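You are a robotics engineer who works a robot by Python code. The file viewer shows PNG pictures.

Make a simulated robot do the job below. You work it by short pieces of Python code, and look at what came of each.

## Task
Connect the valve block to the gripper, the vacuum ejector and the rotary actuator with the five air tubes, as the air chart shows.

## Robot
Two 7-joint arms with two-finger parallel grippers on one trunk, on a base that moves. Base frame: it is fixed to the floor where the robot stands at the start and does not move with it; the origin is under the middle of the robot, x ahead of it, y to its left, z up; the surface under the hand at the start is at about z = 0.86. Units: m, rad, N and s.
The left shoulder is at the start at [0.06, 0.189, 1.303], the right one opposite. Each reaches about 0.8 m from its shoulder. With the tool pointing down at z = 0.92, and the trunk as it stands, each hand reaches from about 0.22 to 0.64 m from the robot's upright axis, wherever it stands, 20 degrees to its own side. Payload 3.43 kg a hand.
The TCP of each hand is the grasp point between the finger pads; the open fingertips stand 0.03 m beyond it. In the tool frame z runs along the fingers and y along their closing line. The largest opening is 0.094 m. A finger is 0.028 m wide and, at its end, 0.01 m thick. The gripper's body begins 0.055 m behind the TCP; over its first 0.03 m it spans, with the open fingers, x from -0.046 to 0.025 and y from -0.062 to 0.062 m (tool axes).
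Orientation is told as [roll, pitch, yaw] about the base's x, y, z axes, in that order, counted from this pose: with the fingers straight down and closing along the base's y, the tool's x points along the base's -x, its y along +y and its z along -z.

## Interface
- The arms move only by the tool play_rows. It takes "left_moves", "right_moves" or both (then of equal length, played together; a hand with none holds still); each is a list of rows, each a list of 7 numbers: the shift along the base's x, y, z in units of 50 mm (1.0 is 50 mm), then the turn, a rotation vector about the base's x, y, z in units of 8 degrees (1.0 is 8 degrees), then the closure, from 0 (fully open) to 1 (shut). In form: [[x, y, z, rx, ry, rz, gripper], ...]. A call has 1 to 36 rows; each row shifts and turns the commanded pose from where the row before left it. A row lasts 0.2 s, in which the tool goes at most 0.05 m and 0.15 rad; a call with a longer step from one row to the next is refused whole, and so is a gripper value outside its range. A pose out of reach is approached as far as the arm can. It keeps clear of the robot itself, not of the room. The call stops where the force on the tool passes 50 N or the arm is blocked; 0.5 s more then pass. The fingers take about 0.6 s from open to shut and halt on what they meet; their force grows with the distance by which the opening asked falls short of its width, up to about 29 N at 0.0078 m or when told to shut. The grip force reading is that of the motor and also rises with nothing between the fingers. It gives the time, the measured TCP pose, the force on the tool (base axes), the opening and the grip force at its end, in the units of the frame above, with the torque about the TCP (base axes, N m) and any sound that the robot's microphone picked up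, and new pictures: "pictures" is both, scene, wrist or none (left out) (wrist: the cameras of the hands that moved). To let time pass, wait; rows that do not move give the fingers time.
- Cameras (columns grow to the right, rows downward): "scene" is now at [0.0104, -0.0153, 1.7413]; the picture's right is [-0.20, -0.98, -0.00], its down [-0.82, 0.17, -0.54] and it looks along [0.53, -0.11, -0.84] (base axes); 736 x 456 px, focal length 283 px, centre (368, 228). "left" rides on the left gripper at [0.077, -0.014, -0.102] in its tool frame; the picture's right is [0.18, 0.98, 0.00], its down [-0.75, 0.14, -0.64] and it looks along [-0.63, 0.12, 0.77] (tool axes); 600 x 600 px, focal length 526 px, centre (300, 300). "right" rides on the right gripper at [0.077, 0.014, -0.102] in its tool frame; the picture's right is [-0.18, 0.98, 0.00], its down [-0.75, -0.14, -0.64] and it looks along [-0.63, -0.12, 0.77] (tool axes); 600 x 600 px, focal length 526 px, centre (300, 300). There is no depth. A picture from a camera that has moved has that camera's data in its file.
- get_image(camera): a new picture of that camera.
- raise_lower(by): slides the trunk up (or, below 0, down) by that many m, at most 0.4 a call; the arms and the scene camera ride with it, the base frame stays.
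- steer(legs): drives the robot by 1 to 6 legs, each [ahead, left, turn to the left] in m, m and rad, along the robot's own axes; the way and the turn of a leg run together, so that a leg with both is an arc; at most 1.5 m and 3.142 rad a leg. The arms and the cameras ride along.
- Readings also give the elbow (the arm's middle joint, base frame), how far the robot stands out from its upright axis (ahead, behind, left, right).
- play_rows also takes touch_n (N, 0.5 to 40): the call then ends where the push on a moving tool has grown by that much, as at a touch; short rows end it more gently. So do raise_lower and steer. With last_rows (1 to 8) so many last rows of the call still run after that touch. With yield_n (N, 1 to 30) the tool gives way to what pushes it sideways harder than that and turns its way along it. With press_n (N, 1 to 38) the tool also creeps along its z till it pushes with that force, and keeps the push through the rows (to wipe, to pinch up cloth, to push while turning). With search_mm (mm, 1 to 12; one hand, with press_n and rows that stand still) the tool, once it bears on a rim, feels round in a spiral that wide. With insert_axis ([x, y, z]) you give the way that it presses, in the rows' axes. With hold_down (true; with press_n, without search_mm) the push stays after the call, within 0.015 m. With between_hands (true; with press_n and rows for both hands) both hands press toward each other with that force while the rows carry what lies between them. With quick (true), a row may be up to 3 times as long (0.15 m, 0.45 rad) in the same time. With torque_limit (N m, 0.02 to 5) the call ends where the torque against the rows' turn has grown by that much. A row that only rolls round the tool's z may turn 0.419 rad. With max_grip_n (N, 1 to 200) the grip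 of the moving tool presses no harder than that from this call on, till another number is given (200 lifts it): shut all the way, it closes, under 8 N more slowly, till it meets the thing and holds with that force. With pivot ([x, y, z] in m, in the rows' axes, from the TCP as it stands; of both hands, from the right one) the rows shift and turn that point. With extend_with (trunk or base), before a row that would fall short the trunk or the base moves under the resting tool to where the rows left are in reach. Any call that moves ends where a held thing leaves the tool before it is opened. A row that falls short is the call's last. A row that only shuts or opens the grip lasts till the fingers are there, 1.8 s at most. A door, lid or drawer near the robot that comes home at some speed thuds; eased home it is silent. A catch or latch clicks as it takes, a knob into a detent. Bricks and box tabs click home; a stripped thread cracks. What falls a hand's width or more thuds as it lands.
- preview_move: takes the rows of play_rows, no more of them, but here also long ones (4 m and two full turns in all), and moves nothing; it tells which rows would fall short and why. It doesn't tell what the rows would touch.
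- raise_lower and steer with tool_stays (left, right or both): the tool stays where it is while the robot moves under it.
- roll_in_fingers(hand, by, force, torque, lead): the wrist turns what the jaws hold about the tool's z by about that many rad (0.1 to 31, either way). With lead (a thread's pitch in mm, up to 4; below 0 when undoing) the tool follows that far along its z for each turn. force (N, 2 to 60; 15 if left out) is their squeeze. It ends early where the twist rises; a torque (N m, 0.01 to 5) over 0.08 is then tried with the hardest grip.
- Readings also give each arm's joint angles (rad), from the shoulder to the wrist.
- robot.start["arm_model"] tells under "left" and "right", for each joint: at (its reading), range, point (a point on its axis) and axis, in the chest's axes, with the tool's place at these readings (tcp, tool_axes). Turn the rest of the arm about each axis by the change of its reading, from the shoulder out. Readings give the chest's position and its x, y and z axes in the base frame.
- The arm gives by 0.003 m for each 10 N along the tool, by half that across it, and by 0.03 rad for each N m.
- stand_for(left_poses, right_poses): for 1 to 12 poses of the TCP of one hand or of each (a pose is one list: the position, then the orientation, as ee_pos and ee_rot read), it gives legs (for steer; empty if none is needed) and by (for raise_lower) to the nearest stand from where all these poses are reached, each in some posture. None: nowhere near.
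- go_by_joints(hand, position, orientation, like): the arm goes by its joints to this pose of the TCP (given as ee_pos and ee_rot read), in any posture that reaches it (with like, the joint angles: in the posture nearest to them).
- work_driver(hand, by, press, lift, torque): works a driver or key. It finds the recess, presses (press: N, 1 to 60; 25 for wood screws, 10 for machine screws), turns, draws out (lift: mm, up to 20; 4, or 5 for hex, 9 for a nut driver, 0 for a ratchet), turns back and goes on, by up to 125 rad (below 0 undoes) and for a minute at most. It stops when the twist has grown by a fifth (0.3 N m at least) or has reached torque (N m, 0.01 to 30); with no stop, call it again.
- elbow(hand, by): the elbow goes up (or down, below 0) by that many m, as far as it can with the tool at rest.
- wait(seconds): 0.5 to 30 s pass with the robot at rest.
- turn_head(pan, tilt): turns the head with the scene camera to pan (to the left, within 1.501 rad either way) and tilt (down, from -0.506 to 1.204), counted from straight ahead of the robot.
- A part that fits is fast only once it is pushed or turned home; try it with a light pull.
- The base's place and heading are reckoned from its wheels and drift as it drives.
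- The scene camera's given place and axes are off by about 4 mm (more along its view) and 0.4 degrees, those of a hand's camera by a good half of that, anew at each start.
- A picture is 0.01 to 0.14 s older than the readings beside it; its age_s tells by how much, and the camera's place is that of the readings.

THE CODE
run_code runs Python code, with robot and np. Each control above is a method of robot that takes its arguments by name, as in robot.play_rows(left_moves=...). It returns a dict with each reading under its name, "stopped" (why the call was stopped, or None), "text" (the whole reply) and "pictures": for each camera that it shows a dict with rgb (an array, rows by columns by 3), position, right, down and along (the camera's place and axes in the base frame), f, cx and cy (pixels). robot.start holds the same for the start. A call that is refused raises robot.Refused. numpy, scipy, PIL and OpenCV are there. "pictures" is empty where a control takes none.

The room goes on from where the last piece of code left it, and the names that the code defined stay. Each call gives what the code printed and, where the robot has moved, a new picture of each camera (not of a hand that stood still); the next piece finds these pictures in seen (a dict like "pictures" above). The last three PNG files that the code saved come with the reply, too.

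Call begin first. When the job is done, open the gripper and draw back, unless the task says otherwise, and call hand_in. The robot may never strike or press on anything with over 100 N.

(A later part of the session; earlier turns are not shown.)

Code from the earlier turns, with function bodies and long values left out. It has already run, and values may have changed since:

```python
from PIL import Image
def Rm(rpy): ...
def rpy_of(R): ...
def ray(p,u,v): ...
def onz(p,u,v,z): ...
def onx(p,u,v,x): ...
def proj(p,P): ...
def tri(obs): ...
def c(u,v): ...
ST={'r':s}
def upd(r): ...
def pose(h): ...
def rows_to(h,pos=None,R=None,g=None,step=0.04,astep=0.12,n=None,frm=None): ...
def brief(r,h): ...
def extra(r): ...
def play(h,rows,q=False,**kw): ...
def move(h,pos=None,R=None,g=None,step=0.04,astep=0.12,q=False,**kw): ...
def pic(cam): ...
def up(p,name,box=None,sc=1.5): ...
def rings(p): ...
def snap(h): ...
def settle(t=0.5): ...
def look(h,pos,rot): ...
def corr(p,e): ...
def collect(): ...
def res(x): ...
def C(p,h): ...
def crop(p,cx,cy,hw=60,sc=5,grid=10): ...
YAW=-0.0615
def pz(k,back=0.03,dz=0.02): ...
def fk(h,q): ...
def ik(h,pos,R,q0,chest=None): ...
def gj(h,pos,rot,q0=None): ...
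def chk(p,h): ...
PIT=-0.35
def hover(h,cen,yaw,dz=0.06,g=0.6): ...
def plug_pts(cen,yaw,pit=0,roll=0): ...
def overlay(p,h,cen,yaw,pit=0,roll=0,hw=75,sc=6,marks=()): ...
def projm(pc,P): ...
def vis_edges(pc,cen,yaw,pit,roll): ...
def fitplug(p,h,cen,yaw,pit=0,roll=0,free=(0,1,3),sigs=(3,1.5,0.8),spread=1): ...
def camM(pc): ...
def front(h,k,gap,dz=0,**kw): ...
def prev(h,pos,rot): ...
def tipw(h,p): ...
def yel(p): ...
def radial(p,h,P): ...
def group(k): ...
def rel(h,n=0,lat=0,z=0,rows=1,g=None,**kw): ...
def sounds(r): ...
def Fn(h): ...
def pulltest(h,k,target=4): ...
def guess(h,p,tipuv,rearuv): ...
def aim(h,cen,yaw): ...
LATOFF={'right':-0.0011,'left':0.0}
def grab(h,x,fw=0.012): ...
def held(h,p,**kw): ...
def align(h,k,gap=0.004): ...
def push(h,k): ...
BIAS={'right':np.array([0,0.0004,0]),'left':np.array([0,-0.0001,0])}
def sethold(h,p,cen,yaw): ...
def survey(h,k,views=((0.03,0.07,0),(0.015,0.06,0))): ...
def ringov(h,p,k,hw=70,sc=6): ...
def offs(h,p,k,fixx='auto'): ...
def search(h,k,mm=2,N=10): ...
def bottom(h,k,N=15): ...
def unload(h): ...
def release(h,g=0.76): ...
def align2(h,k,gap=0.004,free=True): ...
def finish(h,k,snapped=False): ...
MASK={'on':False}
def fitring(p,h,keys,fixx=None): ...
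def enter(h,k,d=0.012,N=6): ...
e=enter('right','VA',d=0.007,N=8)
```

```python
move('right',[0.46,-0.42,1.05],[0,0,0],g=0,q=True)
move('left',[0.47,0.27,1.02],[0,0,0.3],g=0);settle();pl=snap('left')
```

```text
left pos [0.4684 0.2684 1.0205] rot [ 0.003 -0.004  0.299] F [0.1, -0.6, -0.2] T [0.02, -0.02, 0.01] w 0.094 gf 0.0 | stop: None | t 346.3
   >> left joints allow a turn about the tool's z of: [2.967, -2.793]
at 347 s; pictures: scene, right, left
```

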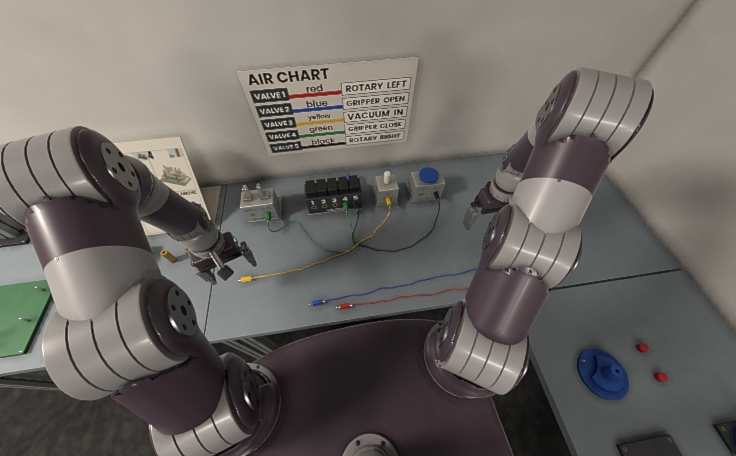

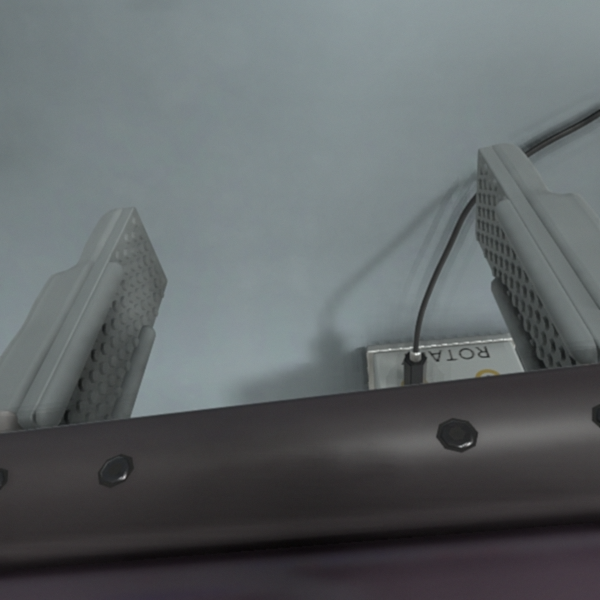

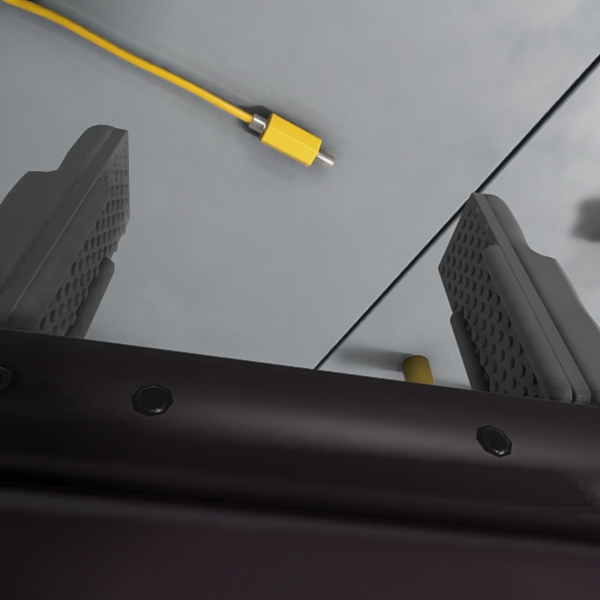

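```python
cen,yaw=guess('left',pl,(334,162),(250,120));print(cen,yaw)
prev('left',[cen[0],cen[1],0.98],[0,PIT,yaw])
xx=aim('left',cen,yaw);Image.open('a.png').save('b.png')
if np.linalg.norm(xx[:3]-cen)<0.007 and abs(xx[3]-yaw)<0.08:
    LATOFF['left']=-0.0035;grab('left',xx,fw=0.013);p=snap('left');print(proj(C(p,'left'),tipw('left',p)[0]))
```

```text
len 0.04810991527570849
[0.5014 0.2787 0.865 ] 1.5780567182319065
every row is in reach
left pos [0.5014 0.267  0.9813] rot [ 0.    -0.345  1.58 ] F [-0.5, -0.4, -0.5] T [-0.06, 0.0, 0.02] w 0.0374 gf 0.0 | stop: None | t 349.6
   >> left joints allow a turn about the tool's z of: [5.411, -0.873]
left pos [0.4991 0.2673 0.9214] rot [ 0.001 -0.347  1.578] F [-1.3, -0.2, 0.3] T [-0.01, 0.0, 0.0] w 0.0374 gf 0.0 | stop: None | t 350.4
   >> left joints allow a turn about the tool's z of: [5.76, -0.873]
guess [0.5014 0.2787 0.865 ] 1.5780567182319065 fit [0.5036 0.2813 0.865  1.5626 0.     0.    ] -0.4982264589710285 [0.024, 0.518, 0.974, 1.323, -0.852, 0.466, 2.349]
left pos [0.504  0.2695 0.8997] rot [-0.003 -0.355  1.563] F [-0.5, 1.0, -0.9] T [-0.01, 0.01, 0.01] w 0.0324 gf 0.0 | stop: None | t 351.9
   >> left joints allow a turn about the tool's z of: [5.76, -0.873]
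corr -0.002526997979866736 0.0032720510064541395 0.0027369840429545267
left pos [0.5016 0.2676 0.8931] rot [-0.004 -0.355  1.564] F [-0.6, 0.1, 1.4] T [-0.02, 0.05, -0.02] w 0.0324 gf 0.1 | stop: stopped in row 8 (left hand): the force on the tool changed by as much as was asked; the commanded pose now lies on the row's line, as far along as the tool got | t 355.0
left pos [0.5014 0.2676 0.8932] rot [-0.007 -0.356  1.566] F [-0.4, 1.0, 1.8] T [0.05, 0.04, 0.0] w 0.0149 gf 26.5 | stop: None | t 356.9
   >> left joints allow a turn about the tool's z of: [5.934, -0.873]
open fit 0.015094954223018273 -0.0019272520204656844 shut fit 0.011651039035809801 -0.004520561090351902 z 0.8932
height fix mm 0.3
[-0.0251 -0.002   0.0391]
left pos [0.5024 0.2661 0.934 ] rot [-0.007 -0.354  1.566] F [0.0, -0.5, -0.7] T [0.01, 0.02, 0.0] w 0.0149 gf 26.7 | stop: None | t 358.6
   >> left joints allow a turn about the tool's z of: [5.76, -0.873]
[282.2982 263.7764]
at 359 s; pictures: scene, left, b.png, a.png
```

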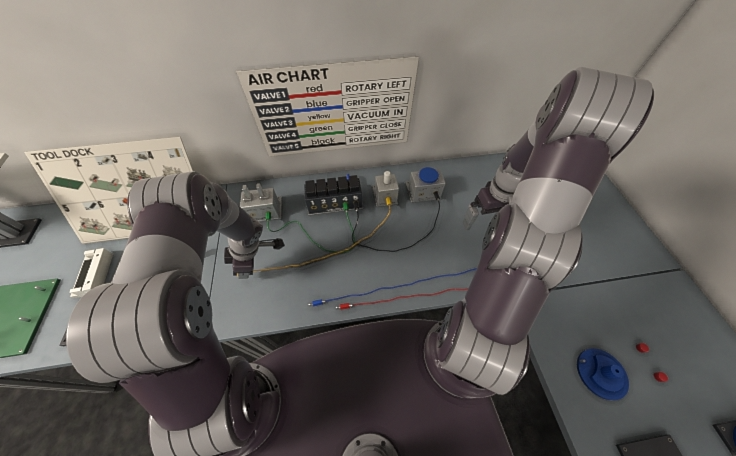

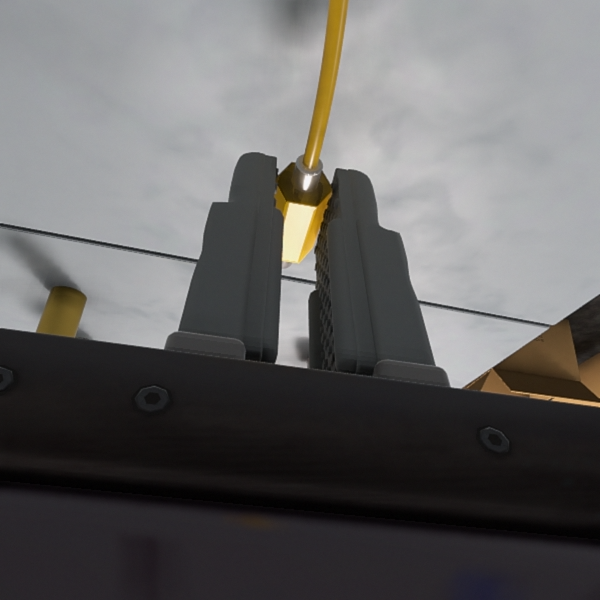

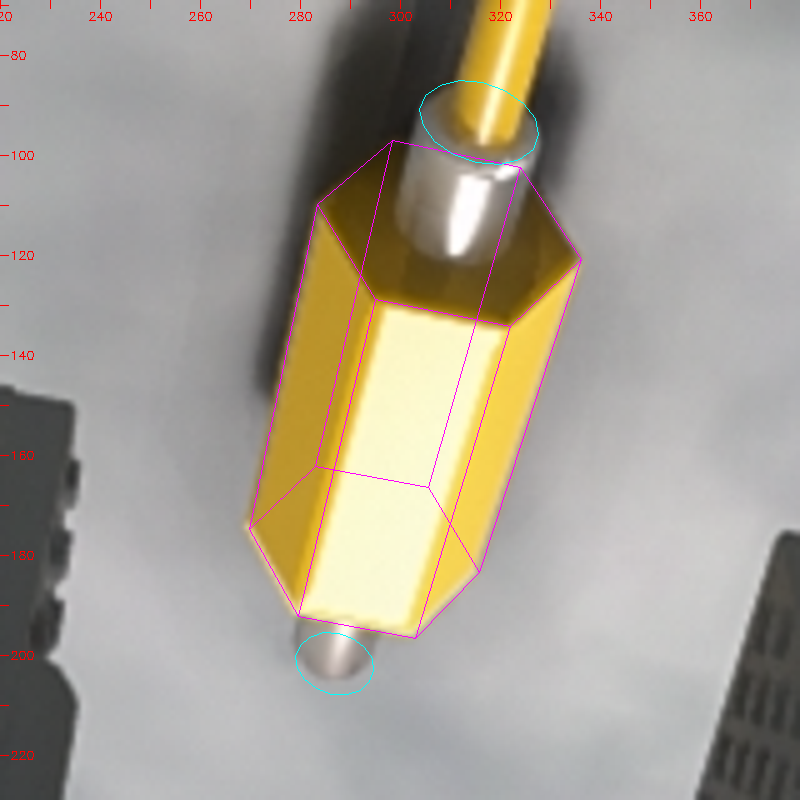

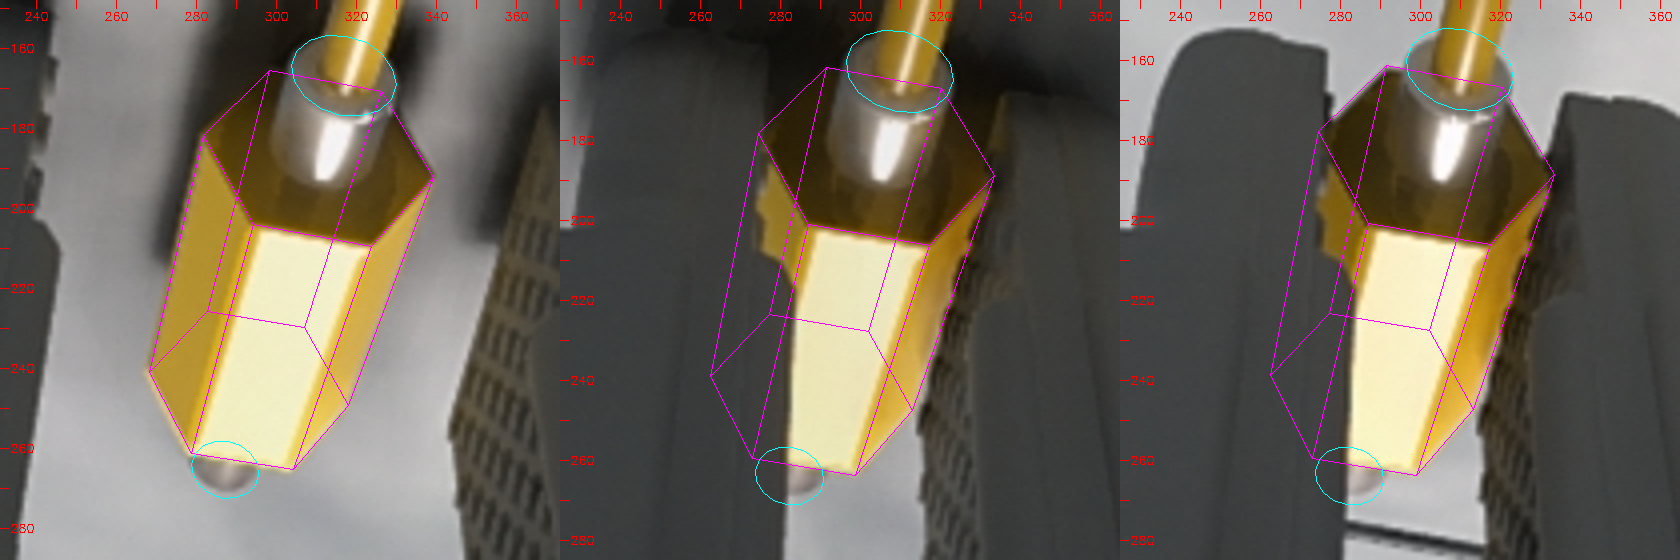

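```python
BIAS['left']=np.array([0,0.0003,0])
move('left',[0.56,0.18,0.975],[0,PIT,0.7],step=0.02,astep=0.08)
move('left',[0.6,0.04,0.975],[0,PIT,0.1],step=0.02,astep=0.08)
front('left','V3',0.035,0.02,step=0.02,astep=0.08);settle();print(ST['r']['left_joint angles'])
p=snap('left');e,_=offs('left',p,'V3');Image.fromarray(held('left',p,hw=100,sc=4)).save('a.png')
```

```text
left pos [0.56   0.1808 0.9738] rot [ 0.002 -0.35   0.7  ] F [0.1, -0.7, -0.2] T [0.01, -0.03, 0.0] w 0.0149 gf 26.2 | stop: None | t 361.8
   >> left joints allow a turn about the tool's z of: [5.236, -1.745]
left pos [0.5987 0.0409 0.9751] rot [ 0.001 -0.35   0.101] F [0.4, 0.1, -0.6] T [0.02, -0.02, 0.0] w 0.0149 gf 26.2 | stop: None | t 363.8
   >> left joints allow a turn about the tool's z of: [4.538, -2.094]
left pos [ 0.6233 -0.0181  0.9513] rot [-0.001 -0.35  -0.057] F [-0.1, 0.1, -0.2] T [-0.03, -0.01, 0.0] w 0.0149 gf 26.2 | stop: None | t 365.1
   >> left joints allow a turn about the tool's z of: [4.014, -2.269]
[-0.454, 0.937, 0.291, 1.368, -0.548, 0.253, 0.908]
  ring shift [ 1.2 -0.7  0.9] score 27.1 | hole-tip (n,lat,z) mm [ 33.4  -0.9 -20.2] axis lat,z 0.008 -0.007
at 366 s; pictures: scene, left, a.png
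```

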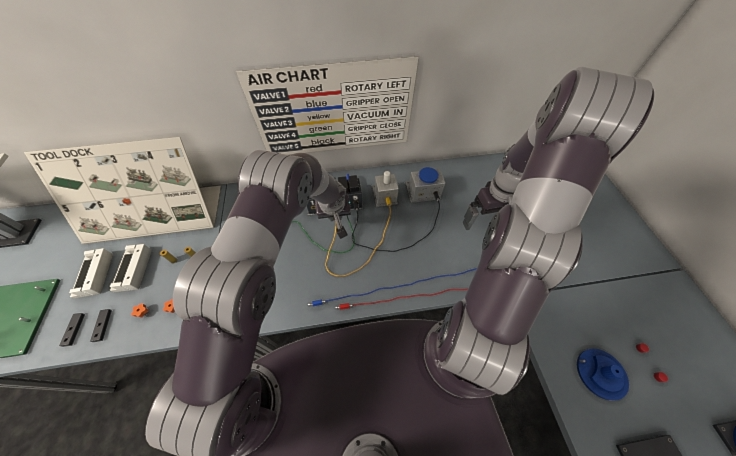

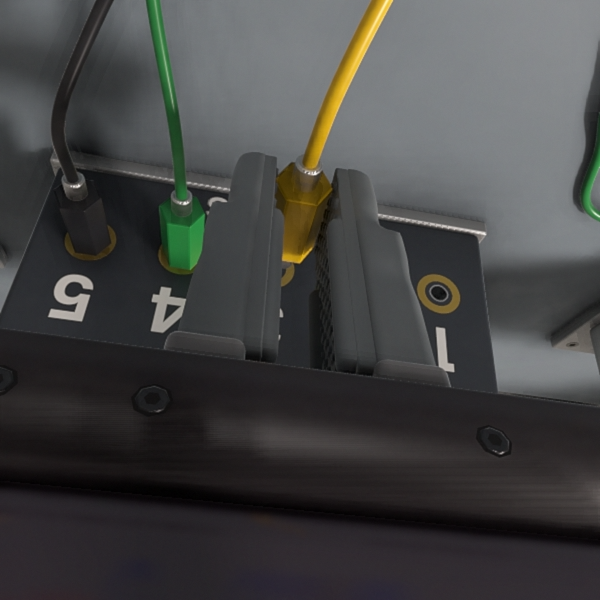

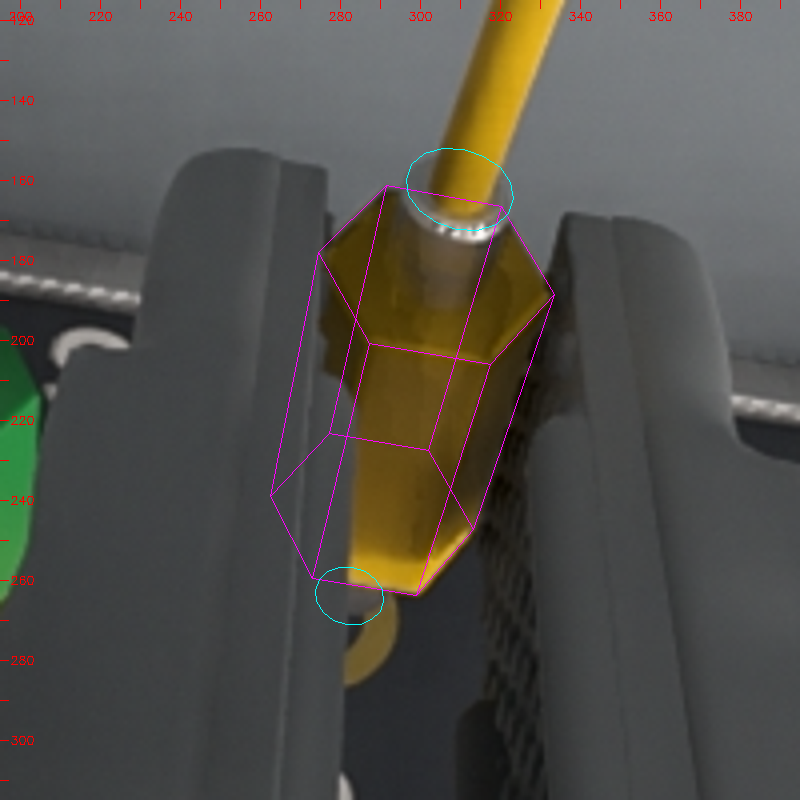

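```python
align('left','V3');Image.fromarray(ringov('left',snap('left'),'V3')).save('b.png');e=enter('left','V3')
```

```text
ring shift [ 1.1 -0.7  1. ] score 26.5 | hole-tip (n,lat,z) mm [ 33.3  -0.9 -20.1] axis lat,z 0.008 -0.007
  ring shift [ 1.3 -1.4 -0.5] score 38.2 | hole-tip (n,lat,z) mm [12.6  1.2  0.2] axis lat,z 0.007 -0.005
  ring shift [ 1.3 -0.5 -0.2] score 36.8 | hole-tip (n,lat,z) mm [ 4.2 -0.1 -1.1] axis lat,z 0.007 -0.008
  ring shift [ 1.5 -0.   0.4] score 37.6 | hole-tip (n,lat,z) mm [3.9 0.5 0.7] axis lat,z 0.006 -0.005
  ring shift [1.6 0.  0.3] score 37.4 | hole-tip (n,lat,z) mm [3.6 0.2 0.7] axis lat,z 0.006 -0.005
left pos [ 0.663  -0.0227  0.9307] rot [-0.002 -0.349 -0.058] F [-4.2, 0.7, 0.9] T [0.02, 0.08, -0.02] w 0.0149 gf 26.3 | stop: None | t 375.9
None
  ring shift [ 0.5 -0.1  1.7] score 41.3 | hole-tip (n,lat,z) mm [-6.4  0.2  0. ] axis lat,z 0.008 -0.01
at 376 s; pictures: scene, left, b.png, a.png
```

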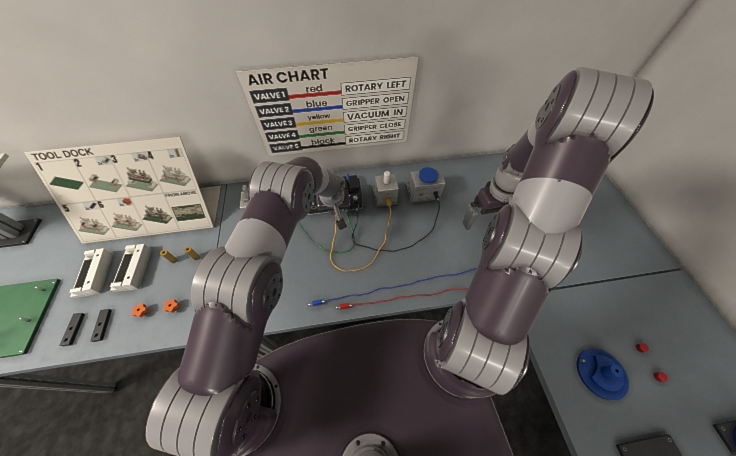

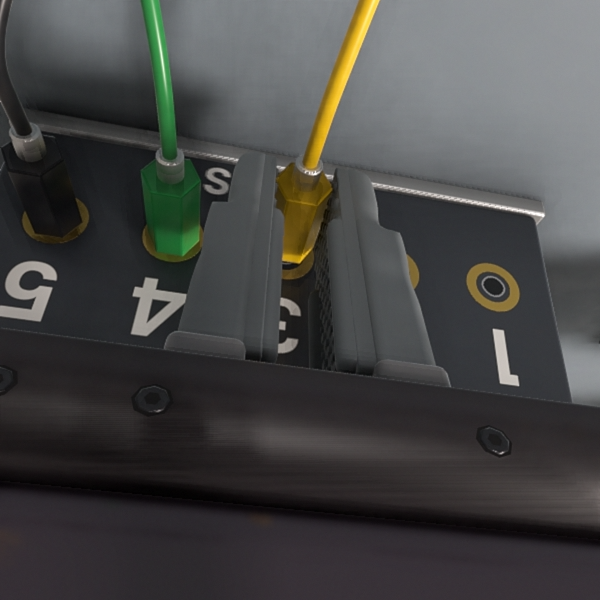

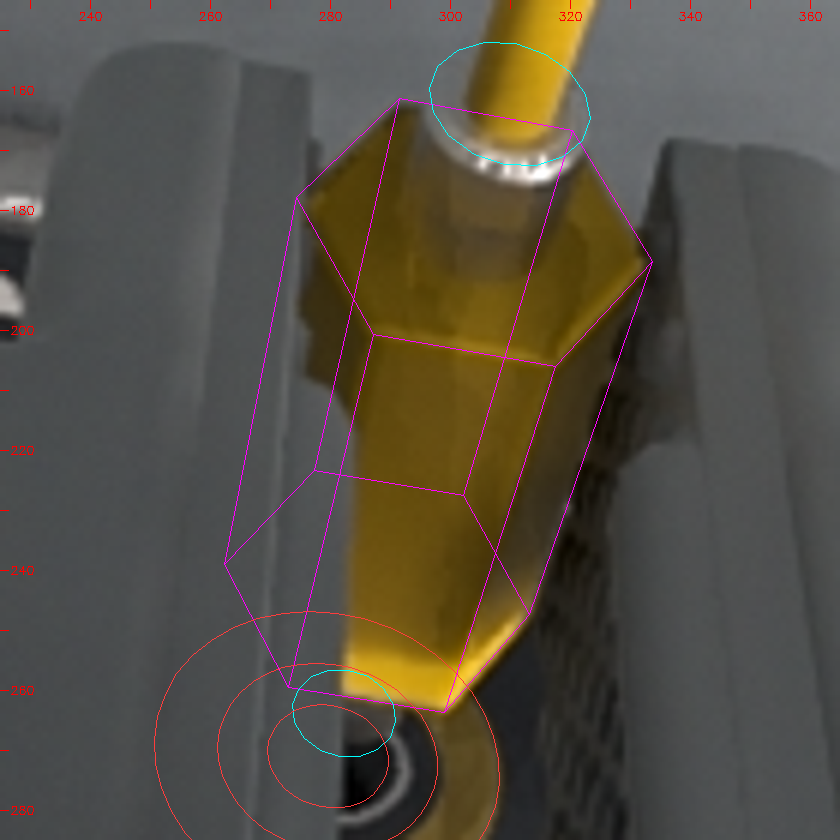

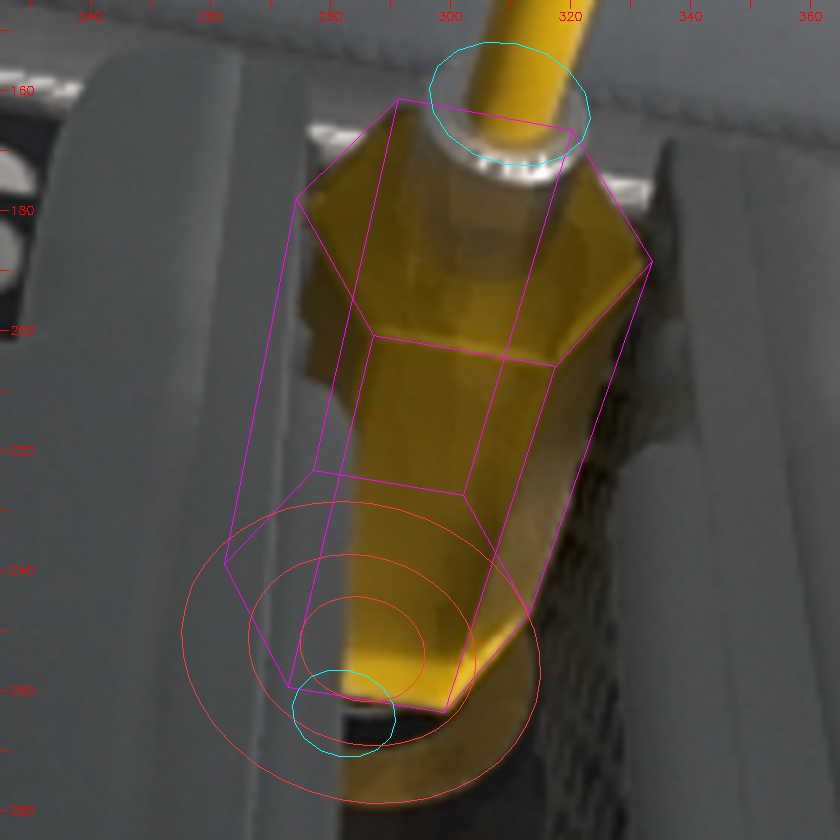

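```python
ok=finish('left','V3');print(ok)
if ok:
    MASK['on']=False
    move('left',[0.5,0.2,1.06],[0,0,0],g=0,q=True)
    move('right',[0.36,-0.48,1.02],[0,0,-0.3],g=0);settle();pr=snap('right')
```

```text
0 [-6.6, -1.4, 1.7] None []
1 [-8.5, -1.6, 2.1] None []
2 [-11.7, -3.3, 1.1] None []
3 [-10.2, -2.6, 1.6] None ['heard: snap']
  ring shift [ 0.8 -1.2 -0. ] score 45.1 | hole-tip (n,lat,z) mm [-12.3   0.    0.1] axis lat,z 0.003 -0.013
  F [-12.7, -1.3, 1.4] [ 0.6701 -0.0225  0.9316] []
  F [-16.2, -0.5, 3.3] [ 0.67   -0.0226  0.9315] []
  ring shift [ 2.1 -0.6 -0.1] score 44.2 | hole-tip (n,lat,z) mm [-12.8  -0.    0. ] axis lat,z 0.007 -0.014
0 [ 0.67   -0.0225  0.9315] [-12.5, -0.6, 1.9] [] []
1 [ 0.67   -0.0225  0.9314] [-9.2, -0.9, 1.4] [] []
2 [ 0.6699 -0.0225  0.9313] [-5.0, -0.5, 0.9] [] []
3 [ 0.6699 -0.0225  0.9313] [-2.4, -0.3, -1.5] [] []
4 [ 0.6698 -0.0225  0.9312] [-1.2, 0.0, 0.3] [] []
5 [ 0.6697 -0.0225  0.9311] [2.1, -0.4, -0.7] [] []
6 [ 0.6704 -0.0212  0.9311] [3.9, -2.4, -0.5] [] []
  ring shift [ 1.  -0.7 -0.6] score 43.5 | hole-tip (n,lat,z) mm [-12.9   0.   -0.1] axis lat,z 0.004 0.002
  ring shift [ 1.  -0.7 -0.6] score 44.7 | hole-tip (n,lat,z) mm [-12.8  -0.   -0.1] axis lat,z 0.004 0.002
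None []
left pos [ 0.6284 -0.0198  0.9916] rot [-0.002 -0.353 -0.06 ] F [0.1, 0.1, 0.4] T [0.04, -0.01, 0.02] w 0.0231 gf 0.2 | stop: None | t 395.0
   >> left joints allow a turn about the tool's z of: [3.84, -2.269]
True
right pos [ 0.3598 -0.4773  1.021 ] rot [-0.004 -0.002 -0.301] F [-0.9, 0.3, -0.1] T [-0.01, 0.02, 0.02] w 0.0938 gf 0.0 | stop: None | t 398.9
   >> right joints allow a turn about the tool's z of: [3.665, -2.269]
at 399 s; pictures: scene, right, left, a.png
```

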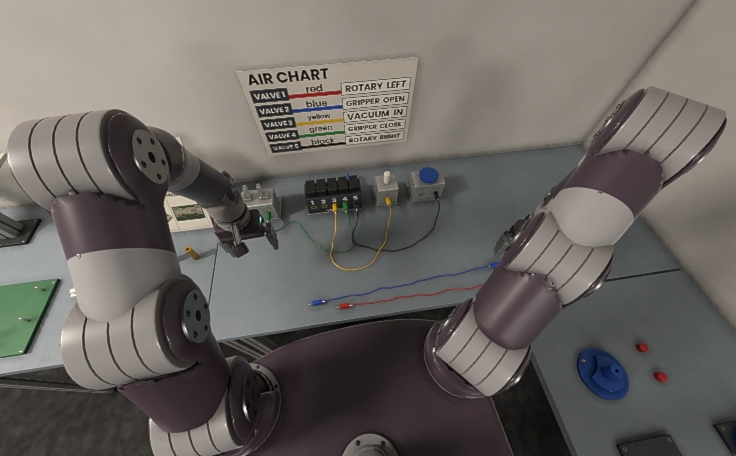

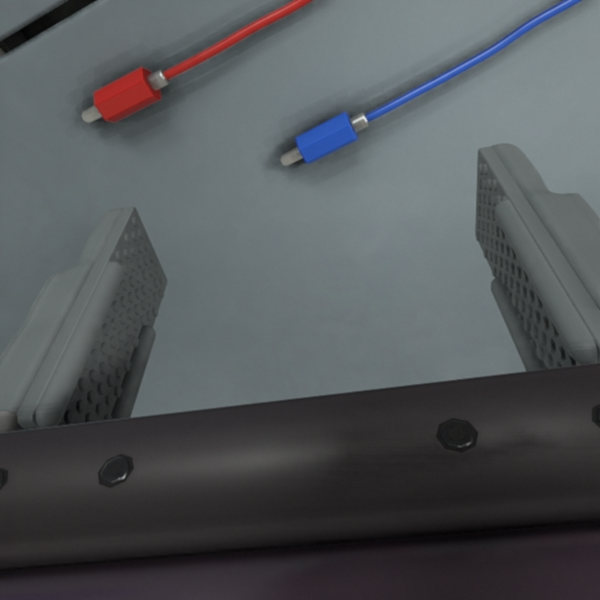

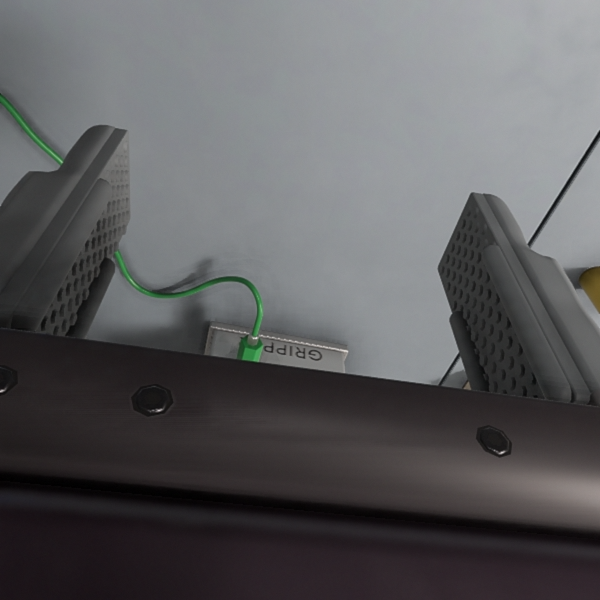

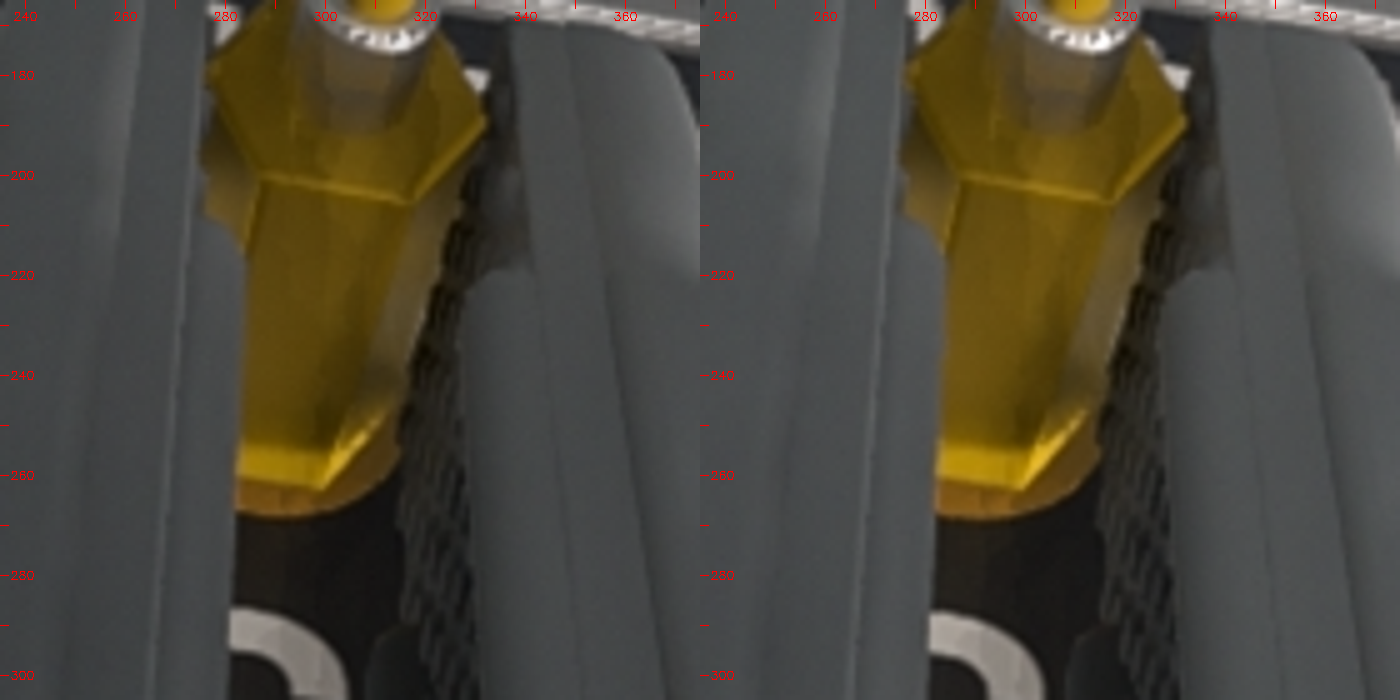

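```python
cen,yaw=guess('right',pr,(281,161),(368,119));print(cen,yaw)
cenRR,yawRR=guess('right',pr,(82,118),(167,75));print(cenRR,yawRR)
prev('right',[cen[0],cen[1],0.98],[0,PIT,yaw])
xx=aim('right',cen,yaw);Image.open('a.png').save('b.png')
if np.linalg.norm(xx[:3]-cen)<0.007 and abs(xx[3]-yaw)<0.08:
    grab('right',xx,fw=0.0125);p=snap('right');print(proj(C(p,'right'),tipw('right',p)[0]))
```

```text
len 0.048698066654080566
[ 0.387  -0.4821  0.865 ] -1.5841765230633136
len 0.04972059714605873
[ 0.3229 -0.5574  0.865 ] -1.633852084293534
every row is in reach
right pos [ 0.3872 -0.4703  0.9789] rot [ 0.    -0.35  -1.583] F [1.1, -0.2, -0.4] T [0.02, 0.0, -0.01] w 0.0377 gf 0.0 | stop: None | t 402.3
   >> right joints allow a turn about the tool's z of: [1.571, -5.76]
right pos [ 0.3874 -0.4697  0.921 ] rot [ 0.    -0.35  -1.581] F [-0.3, -0.8, -1.3] T [0.03, 0.0, -0.03] w 0.0377 gf 0.0 | stop: None | t 403.3
   >> right joints allow a turn about the tool's z of: [1.396, -6.109]
guess [ 0.387  -0.4821  0.865 ] -1.5841765230633136 fit [ 0.3864 -0.4844  0.865  -1.5654  0.      0.    ] -0.3378326883297965 [0.703, 0.309, 1.281, 1.232, -1.26, 0.281, 2.096]
right pos [ 0.3843 -0.4745  0.8997] rot [-0.002 -0.349 -1.569] F [0.3, 0.0, -0.8] T [-0.02, 0.01, 0.01] w 0.0321 gf 0.1 | stop: None | t 404.6
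   >> right joints allow a turn about the tool's z of: [1.396, -6.109]
corr -0.0034949479408985518 0.0032865639164157377 0.008490730367478827
right pos [ 0.3885 -0.4704  0.8932] rot [-0.002 -0.35  -1.557] F [-0.3, 0.2, 0.0] T [-0.03, 0.0, 0.01] w 0.0321 gf 0.1 | stop: stopped in row 11 (right hand): the force on the tool changed by as much as was asked; the commanded pose now lies on the row's line, as far along as the tool got | t 408.2
right pos [ 0.3884 -0.4706  0.8932] rot [-0.001 -0.348 -1.56 ] F [0.1, -0.3, -0.2] T [-0.01, 0.01, 0.03] w 0.0148 gf 26.7 | stop: None | t 410.3
   >> right joints allow a turn about the tool's z of: [1.222, -6.109]
open fit 0.0133749270765974 -0.0011433931786493745 shut fit 0.012043096308531065 0.0007269875391611029 z 0.8932
height fix mm 0.0
[-0.0261 -0.002   0.0395]
right pos [ 0.3883 -0.4712  0.9325] rot [-0.002 -0.348 -1.558] F [-0.2, 0.6, -0.1] T [-0.02, -0.02, 0.0] w 0.0148 gf 26.2 | stop: None | t 412.1
   >> right joints allow a turn about the tool's z of: [1.396, -6.109]
[322.007  277.7821]
at 413 s; pictures: scene, right, b.png, a.png
```

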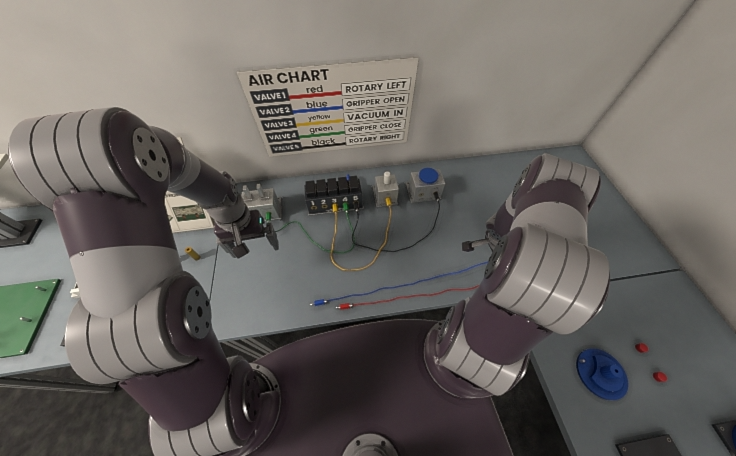

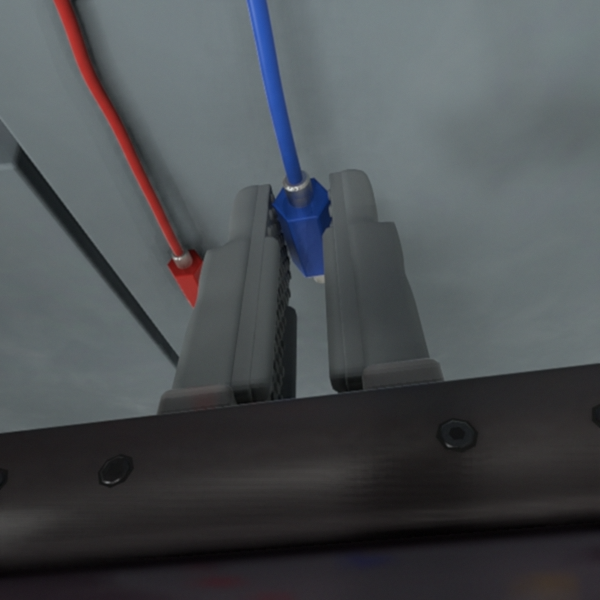

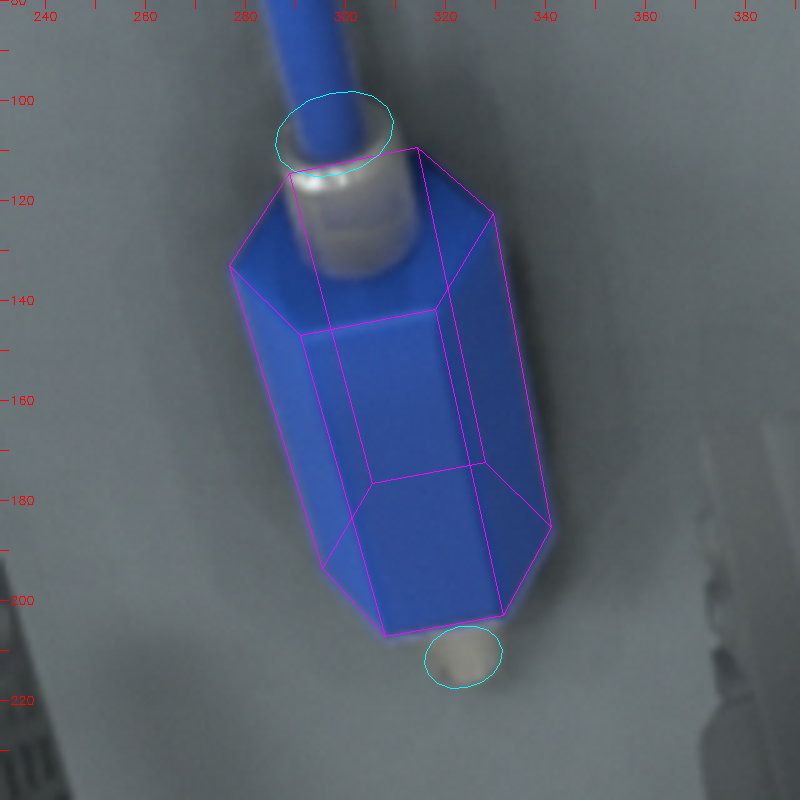

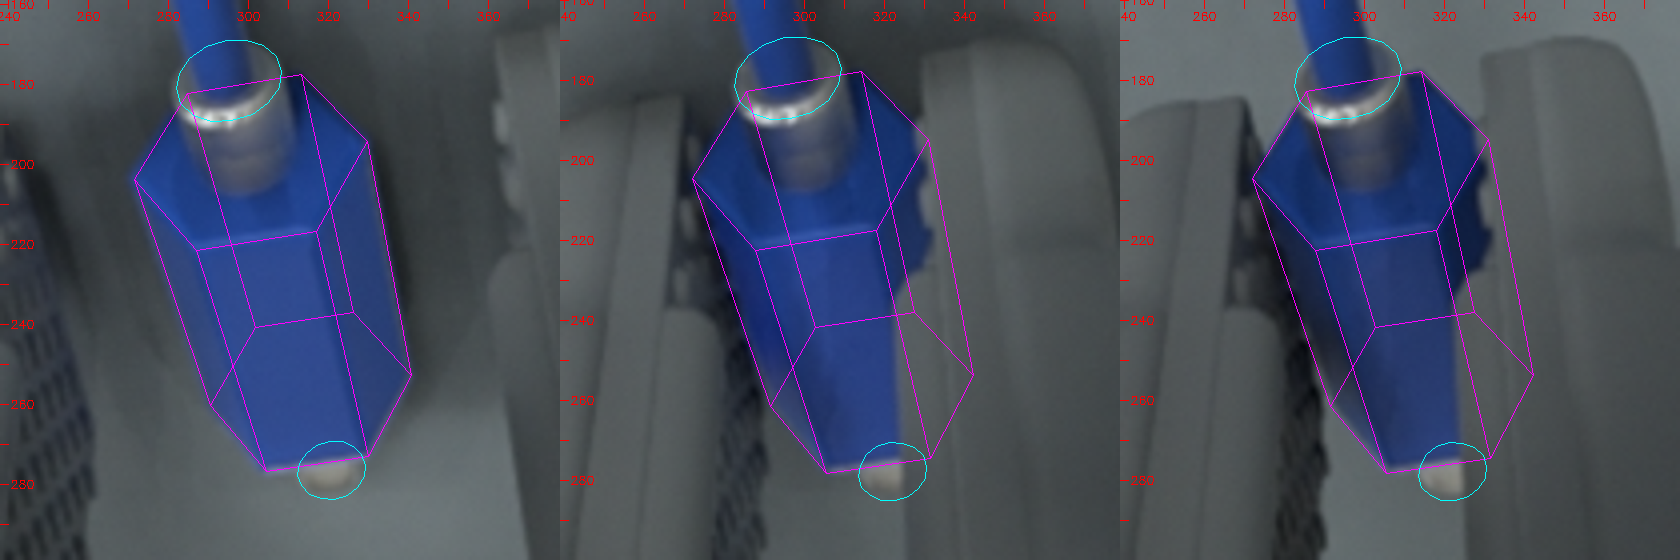

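```python
move('left',[0.48,0.34,1.08],[0,0,0],g=0,q=True)
move('right',[0.48,-0.40,1.0],[0,PIT,-0.9],step=0.02,astep=0.08)
move('right',[0.57,-0.24,1.01],[0,PIT,-0.1],step=0.02,astep=0.08);print(ST['r']['right_joint angles'])
prev('right',[0.6,0.015,0.99],[0,PIT,YAW])
```

```text
right pos [ 0.4807 -0.3977  0.9994] rot [-0.003 -0.349 -0.899] F [0.0, -0.2, -0.9] T [-0.01, 0.01, -0.01] w 0.0148 gf 25.8 | stop: None | t 416.2
   >> right joints allow a turn about the tool's z of: [2.269, -5.585]
right pos [ 0.5709 -0.2413  1.011 ] rot [ 0.004 -0.356 -0.105] F [-0.2, 0.6, 0.4] T [0.05, 0.01, -0.02] w 0.0148 gf 25.7 | stop: None | t 419.2
   >> right joints allow a turn about the tool's z of: [2.967, -5.76]
[0.127, 0.579, 0.356, 1.854, -1.267, -0.016, 1.244]
every row is in reach
at 419 s; pictures: scene, right, left
```

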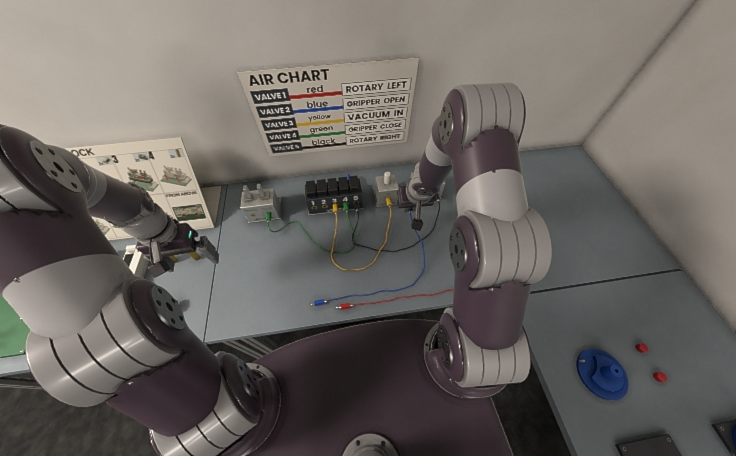

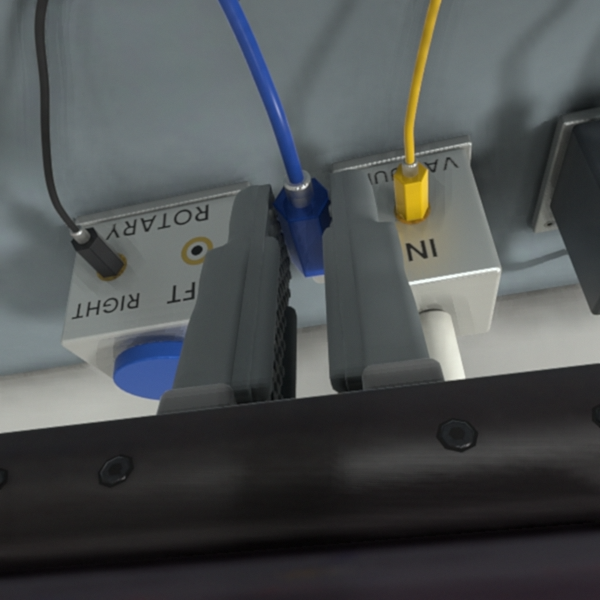

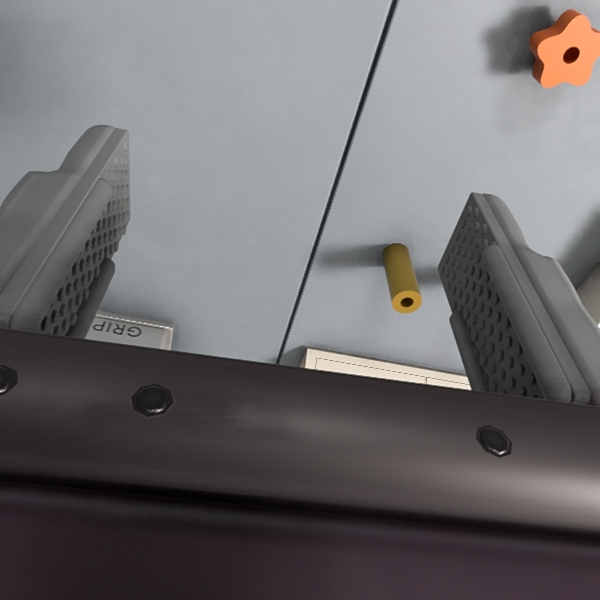

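```python
BIAS['right']=np.array([0,0.0001,0.0001])
move('right',[0.58,0.018,1.0],[0,PIT,YAW],step=0.02,astep=0.08)
front('right','V2',0.035,0.025,step=0.015,astep=0.08);settle();print(ST['r']['right_joint angles'])
p=snap('right');e,_=offs('right',p,'V2');Image.fromarray(held('right',p,hw=100,sc=4)).save('a.png')
```

```text
right pos [0.5802 0.0161 1.0008] rot [ 0.    -0.347 -0.06 ] F [-0.3, 0.4, -0.9] T [0.01, 0.04, -0.02] w 0.0148 gf 26.1 | stop: None | t 423.0
   >> right joints allow a turn about the tool's z of: [1.92, -4.363]
right pos [0.6236 0.0192 0.9553] rot [ 0.    -0.347 -0.06 ] F [0.1, -0.4, 0.0] T [0.0, -0.01, -0.01] w 0.0148 gf 25.7 | stop: None | t 424.5
   >> right joints allow a turn about the tool's z of: [1.92, -4.014]
[-0.471, 1.059, 0.026, 1.518, -0.649, 0.291, 1.134]
  ring shift [-1.6  0.2 -1.3] score 27.4 | hole-tip (n,lat,z) mm [ 36.5  -1.  -24.3] axis lat,z -0.0 0.003
at 425 s; pictures: scene, right, a.png
```

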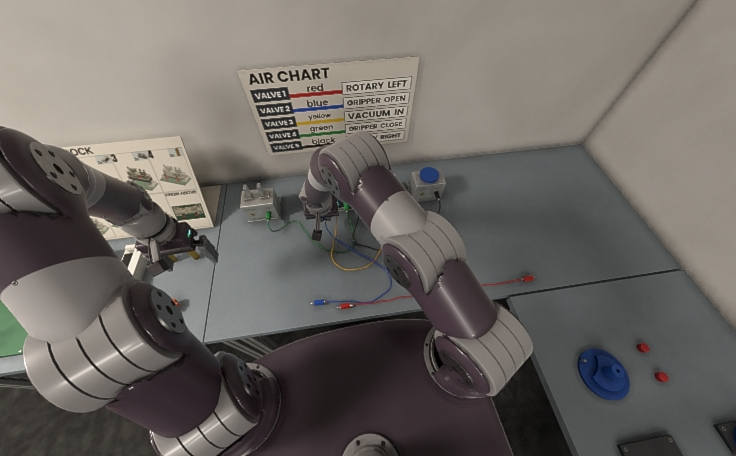

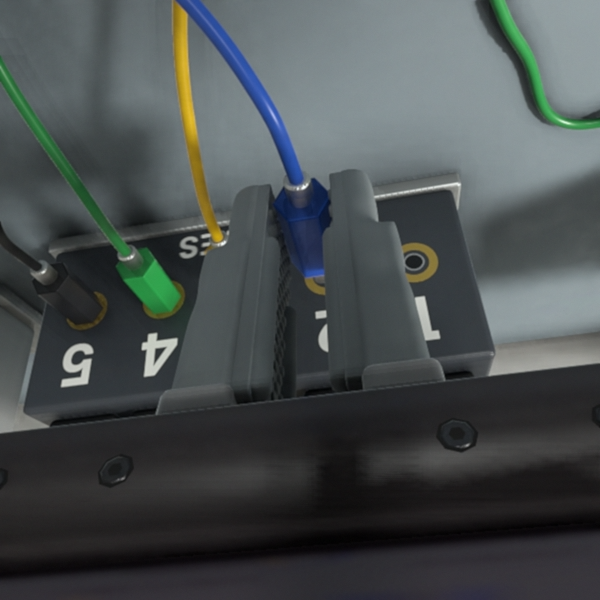

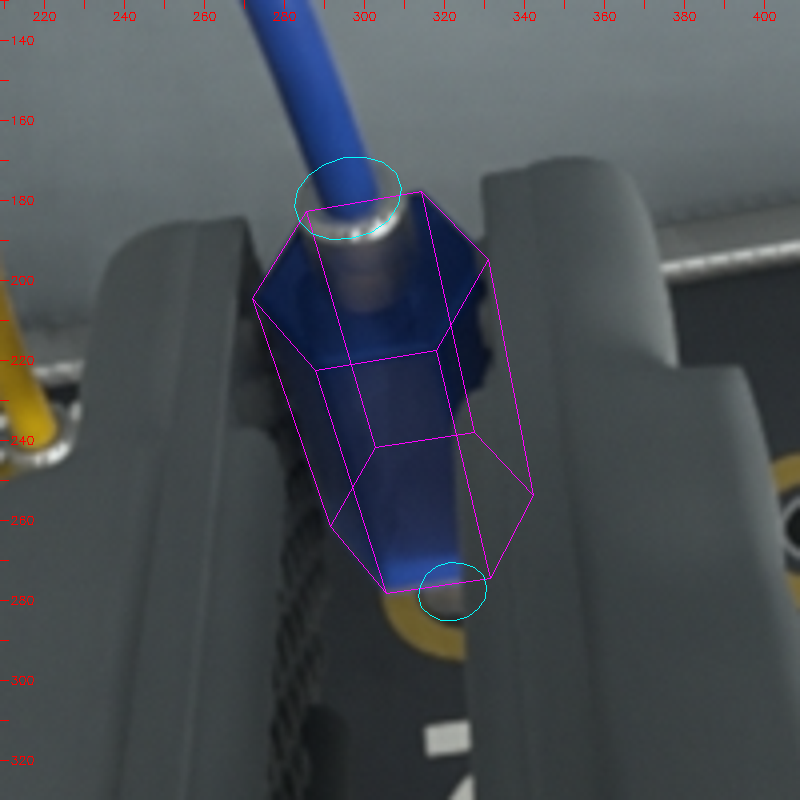

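```python
align('right','V2');Image.fromarray(ringov('right',snap('right'),'V2')).save('b.png');e=enter('right','V2')
```

```text
ring shift [-1.6  0.2 -1.3] score 28.3 | hole-tip (n,lat,z) mm [ 36.4  -1.  -24.3] axis lat,z -0.0 0.003
  ring shift [-0.4 -0.5 -1. ] score 44.9 | hole-tip (n,lat,z) mm [11.   0.3  0.2] axis lat,z -0.001 0.001
  ring shift [-0.5  0.6  0.3] score 42.3 | hole-tip (n,lat,z) mm [ 4.7 -0.5 -0.5] axis lat,z 0.0 0.001
  ring shift [ 0.5  0.8 -2.1] score 44.4 | hole-tip (n,lat,z) mm [ 3.8 -0.5  0.4] axis lat,z -0.0 0.001
  ring shift [-0.8  0.1 -0. ] score 43.4 | hole-tip (n,lat,z) mm [4.  1.1 0.5] axis lat,z -0.002 0.0
right pos [0.6659 0.0139 0.9301] rot [-0.003 -0.342 -0.062] F [-4.4, -2.3, 0.1] T [-0.08, 0.09, -0.09] w 0.0148 gf 26.8 | stop: None | t 436.2
None
  ring shift [-0.8 -0.1 -0.1] score 55.0 | hole-tip (n,lat,z) mm [-6.2  0.2  0.6] axis lat,z -0.003 -0.002
at 436 s; pictures: scene, right, b.png, a.png
```

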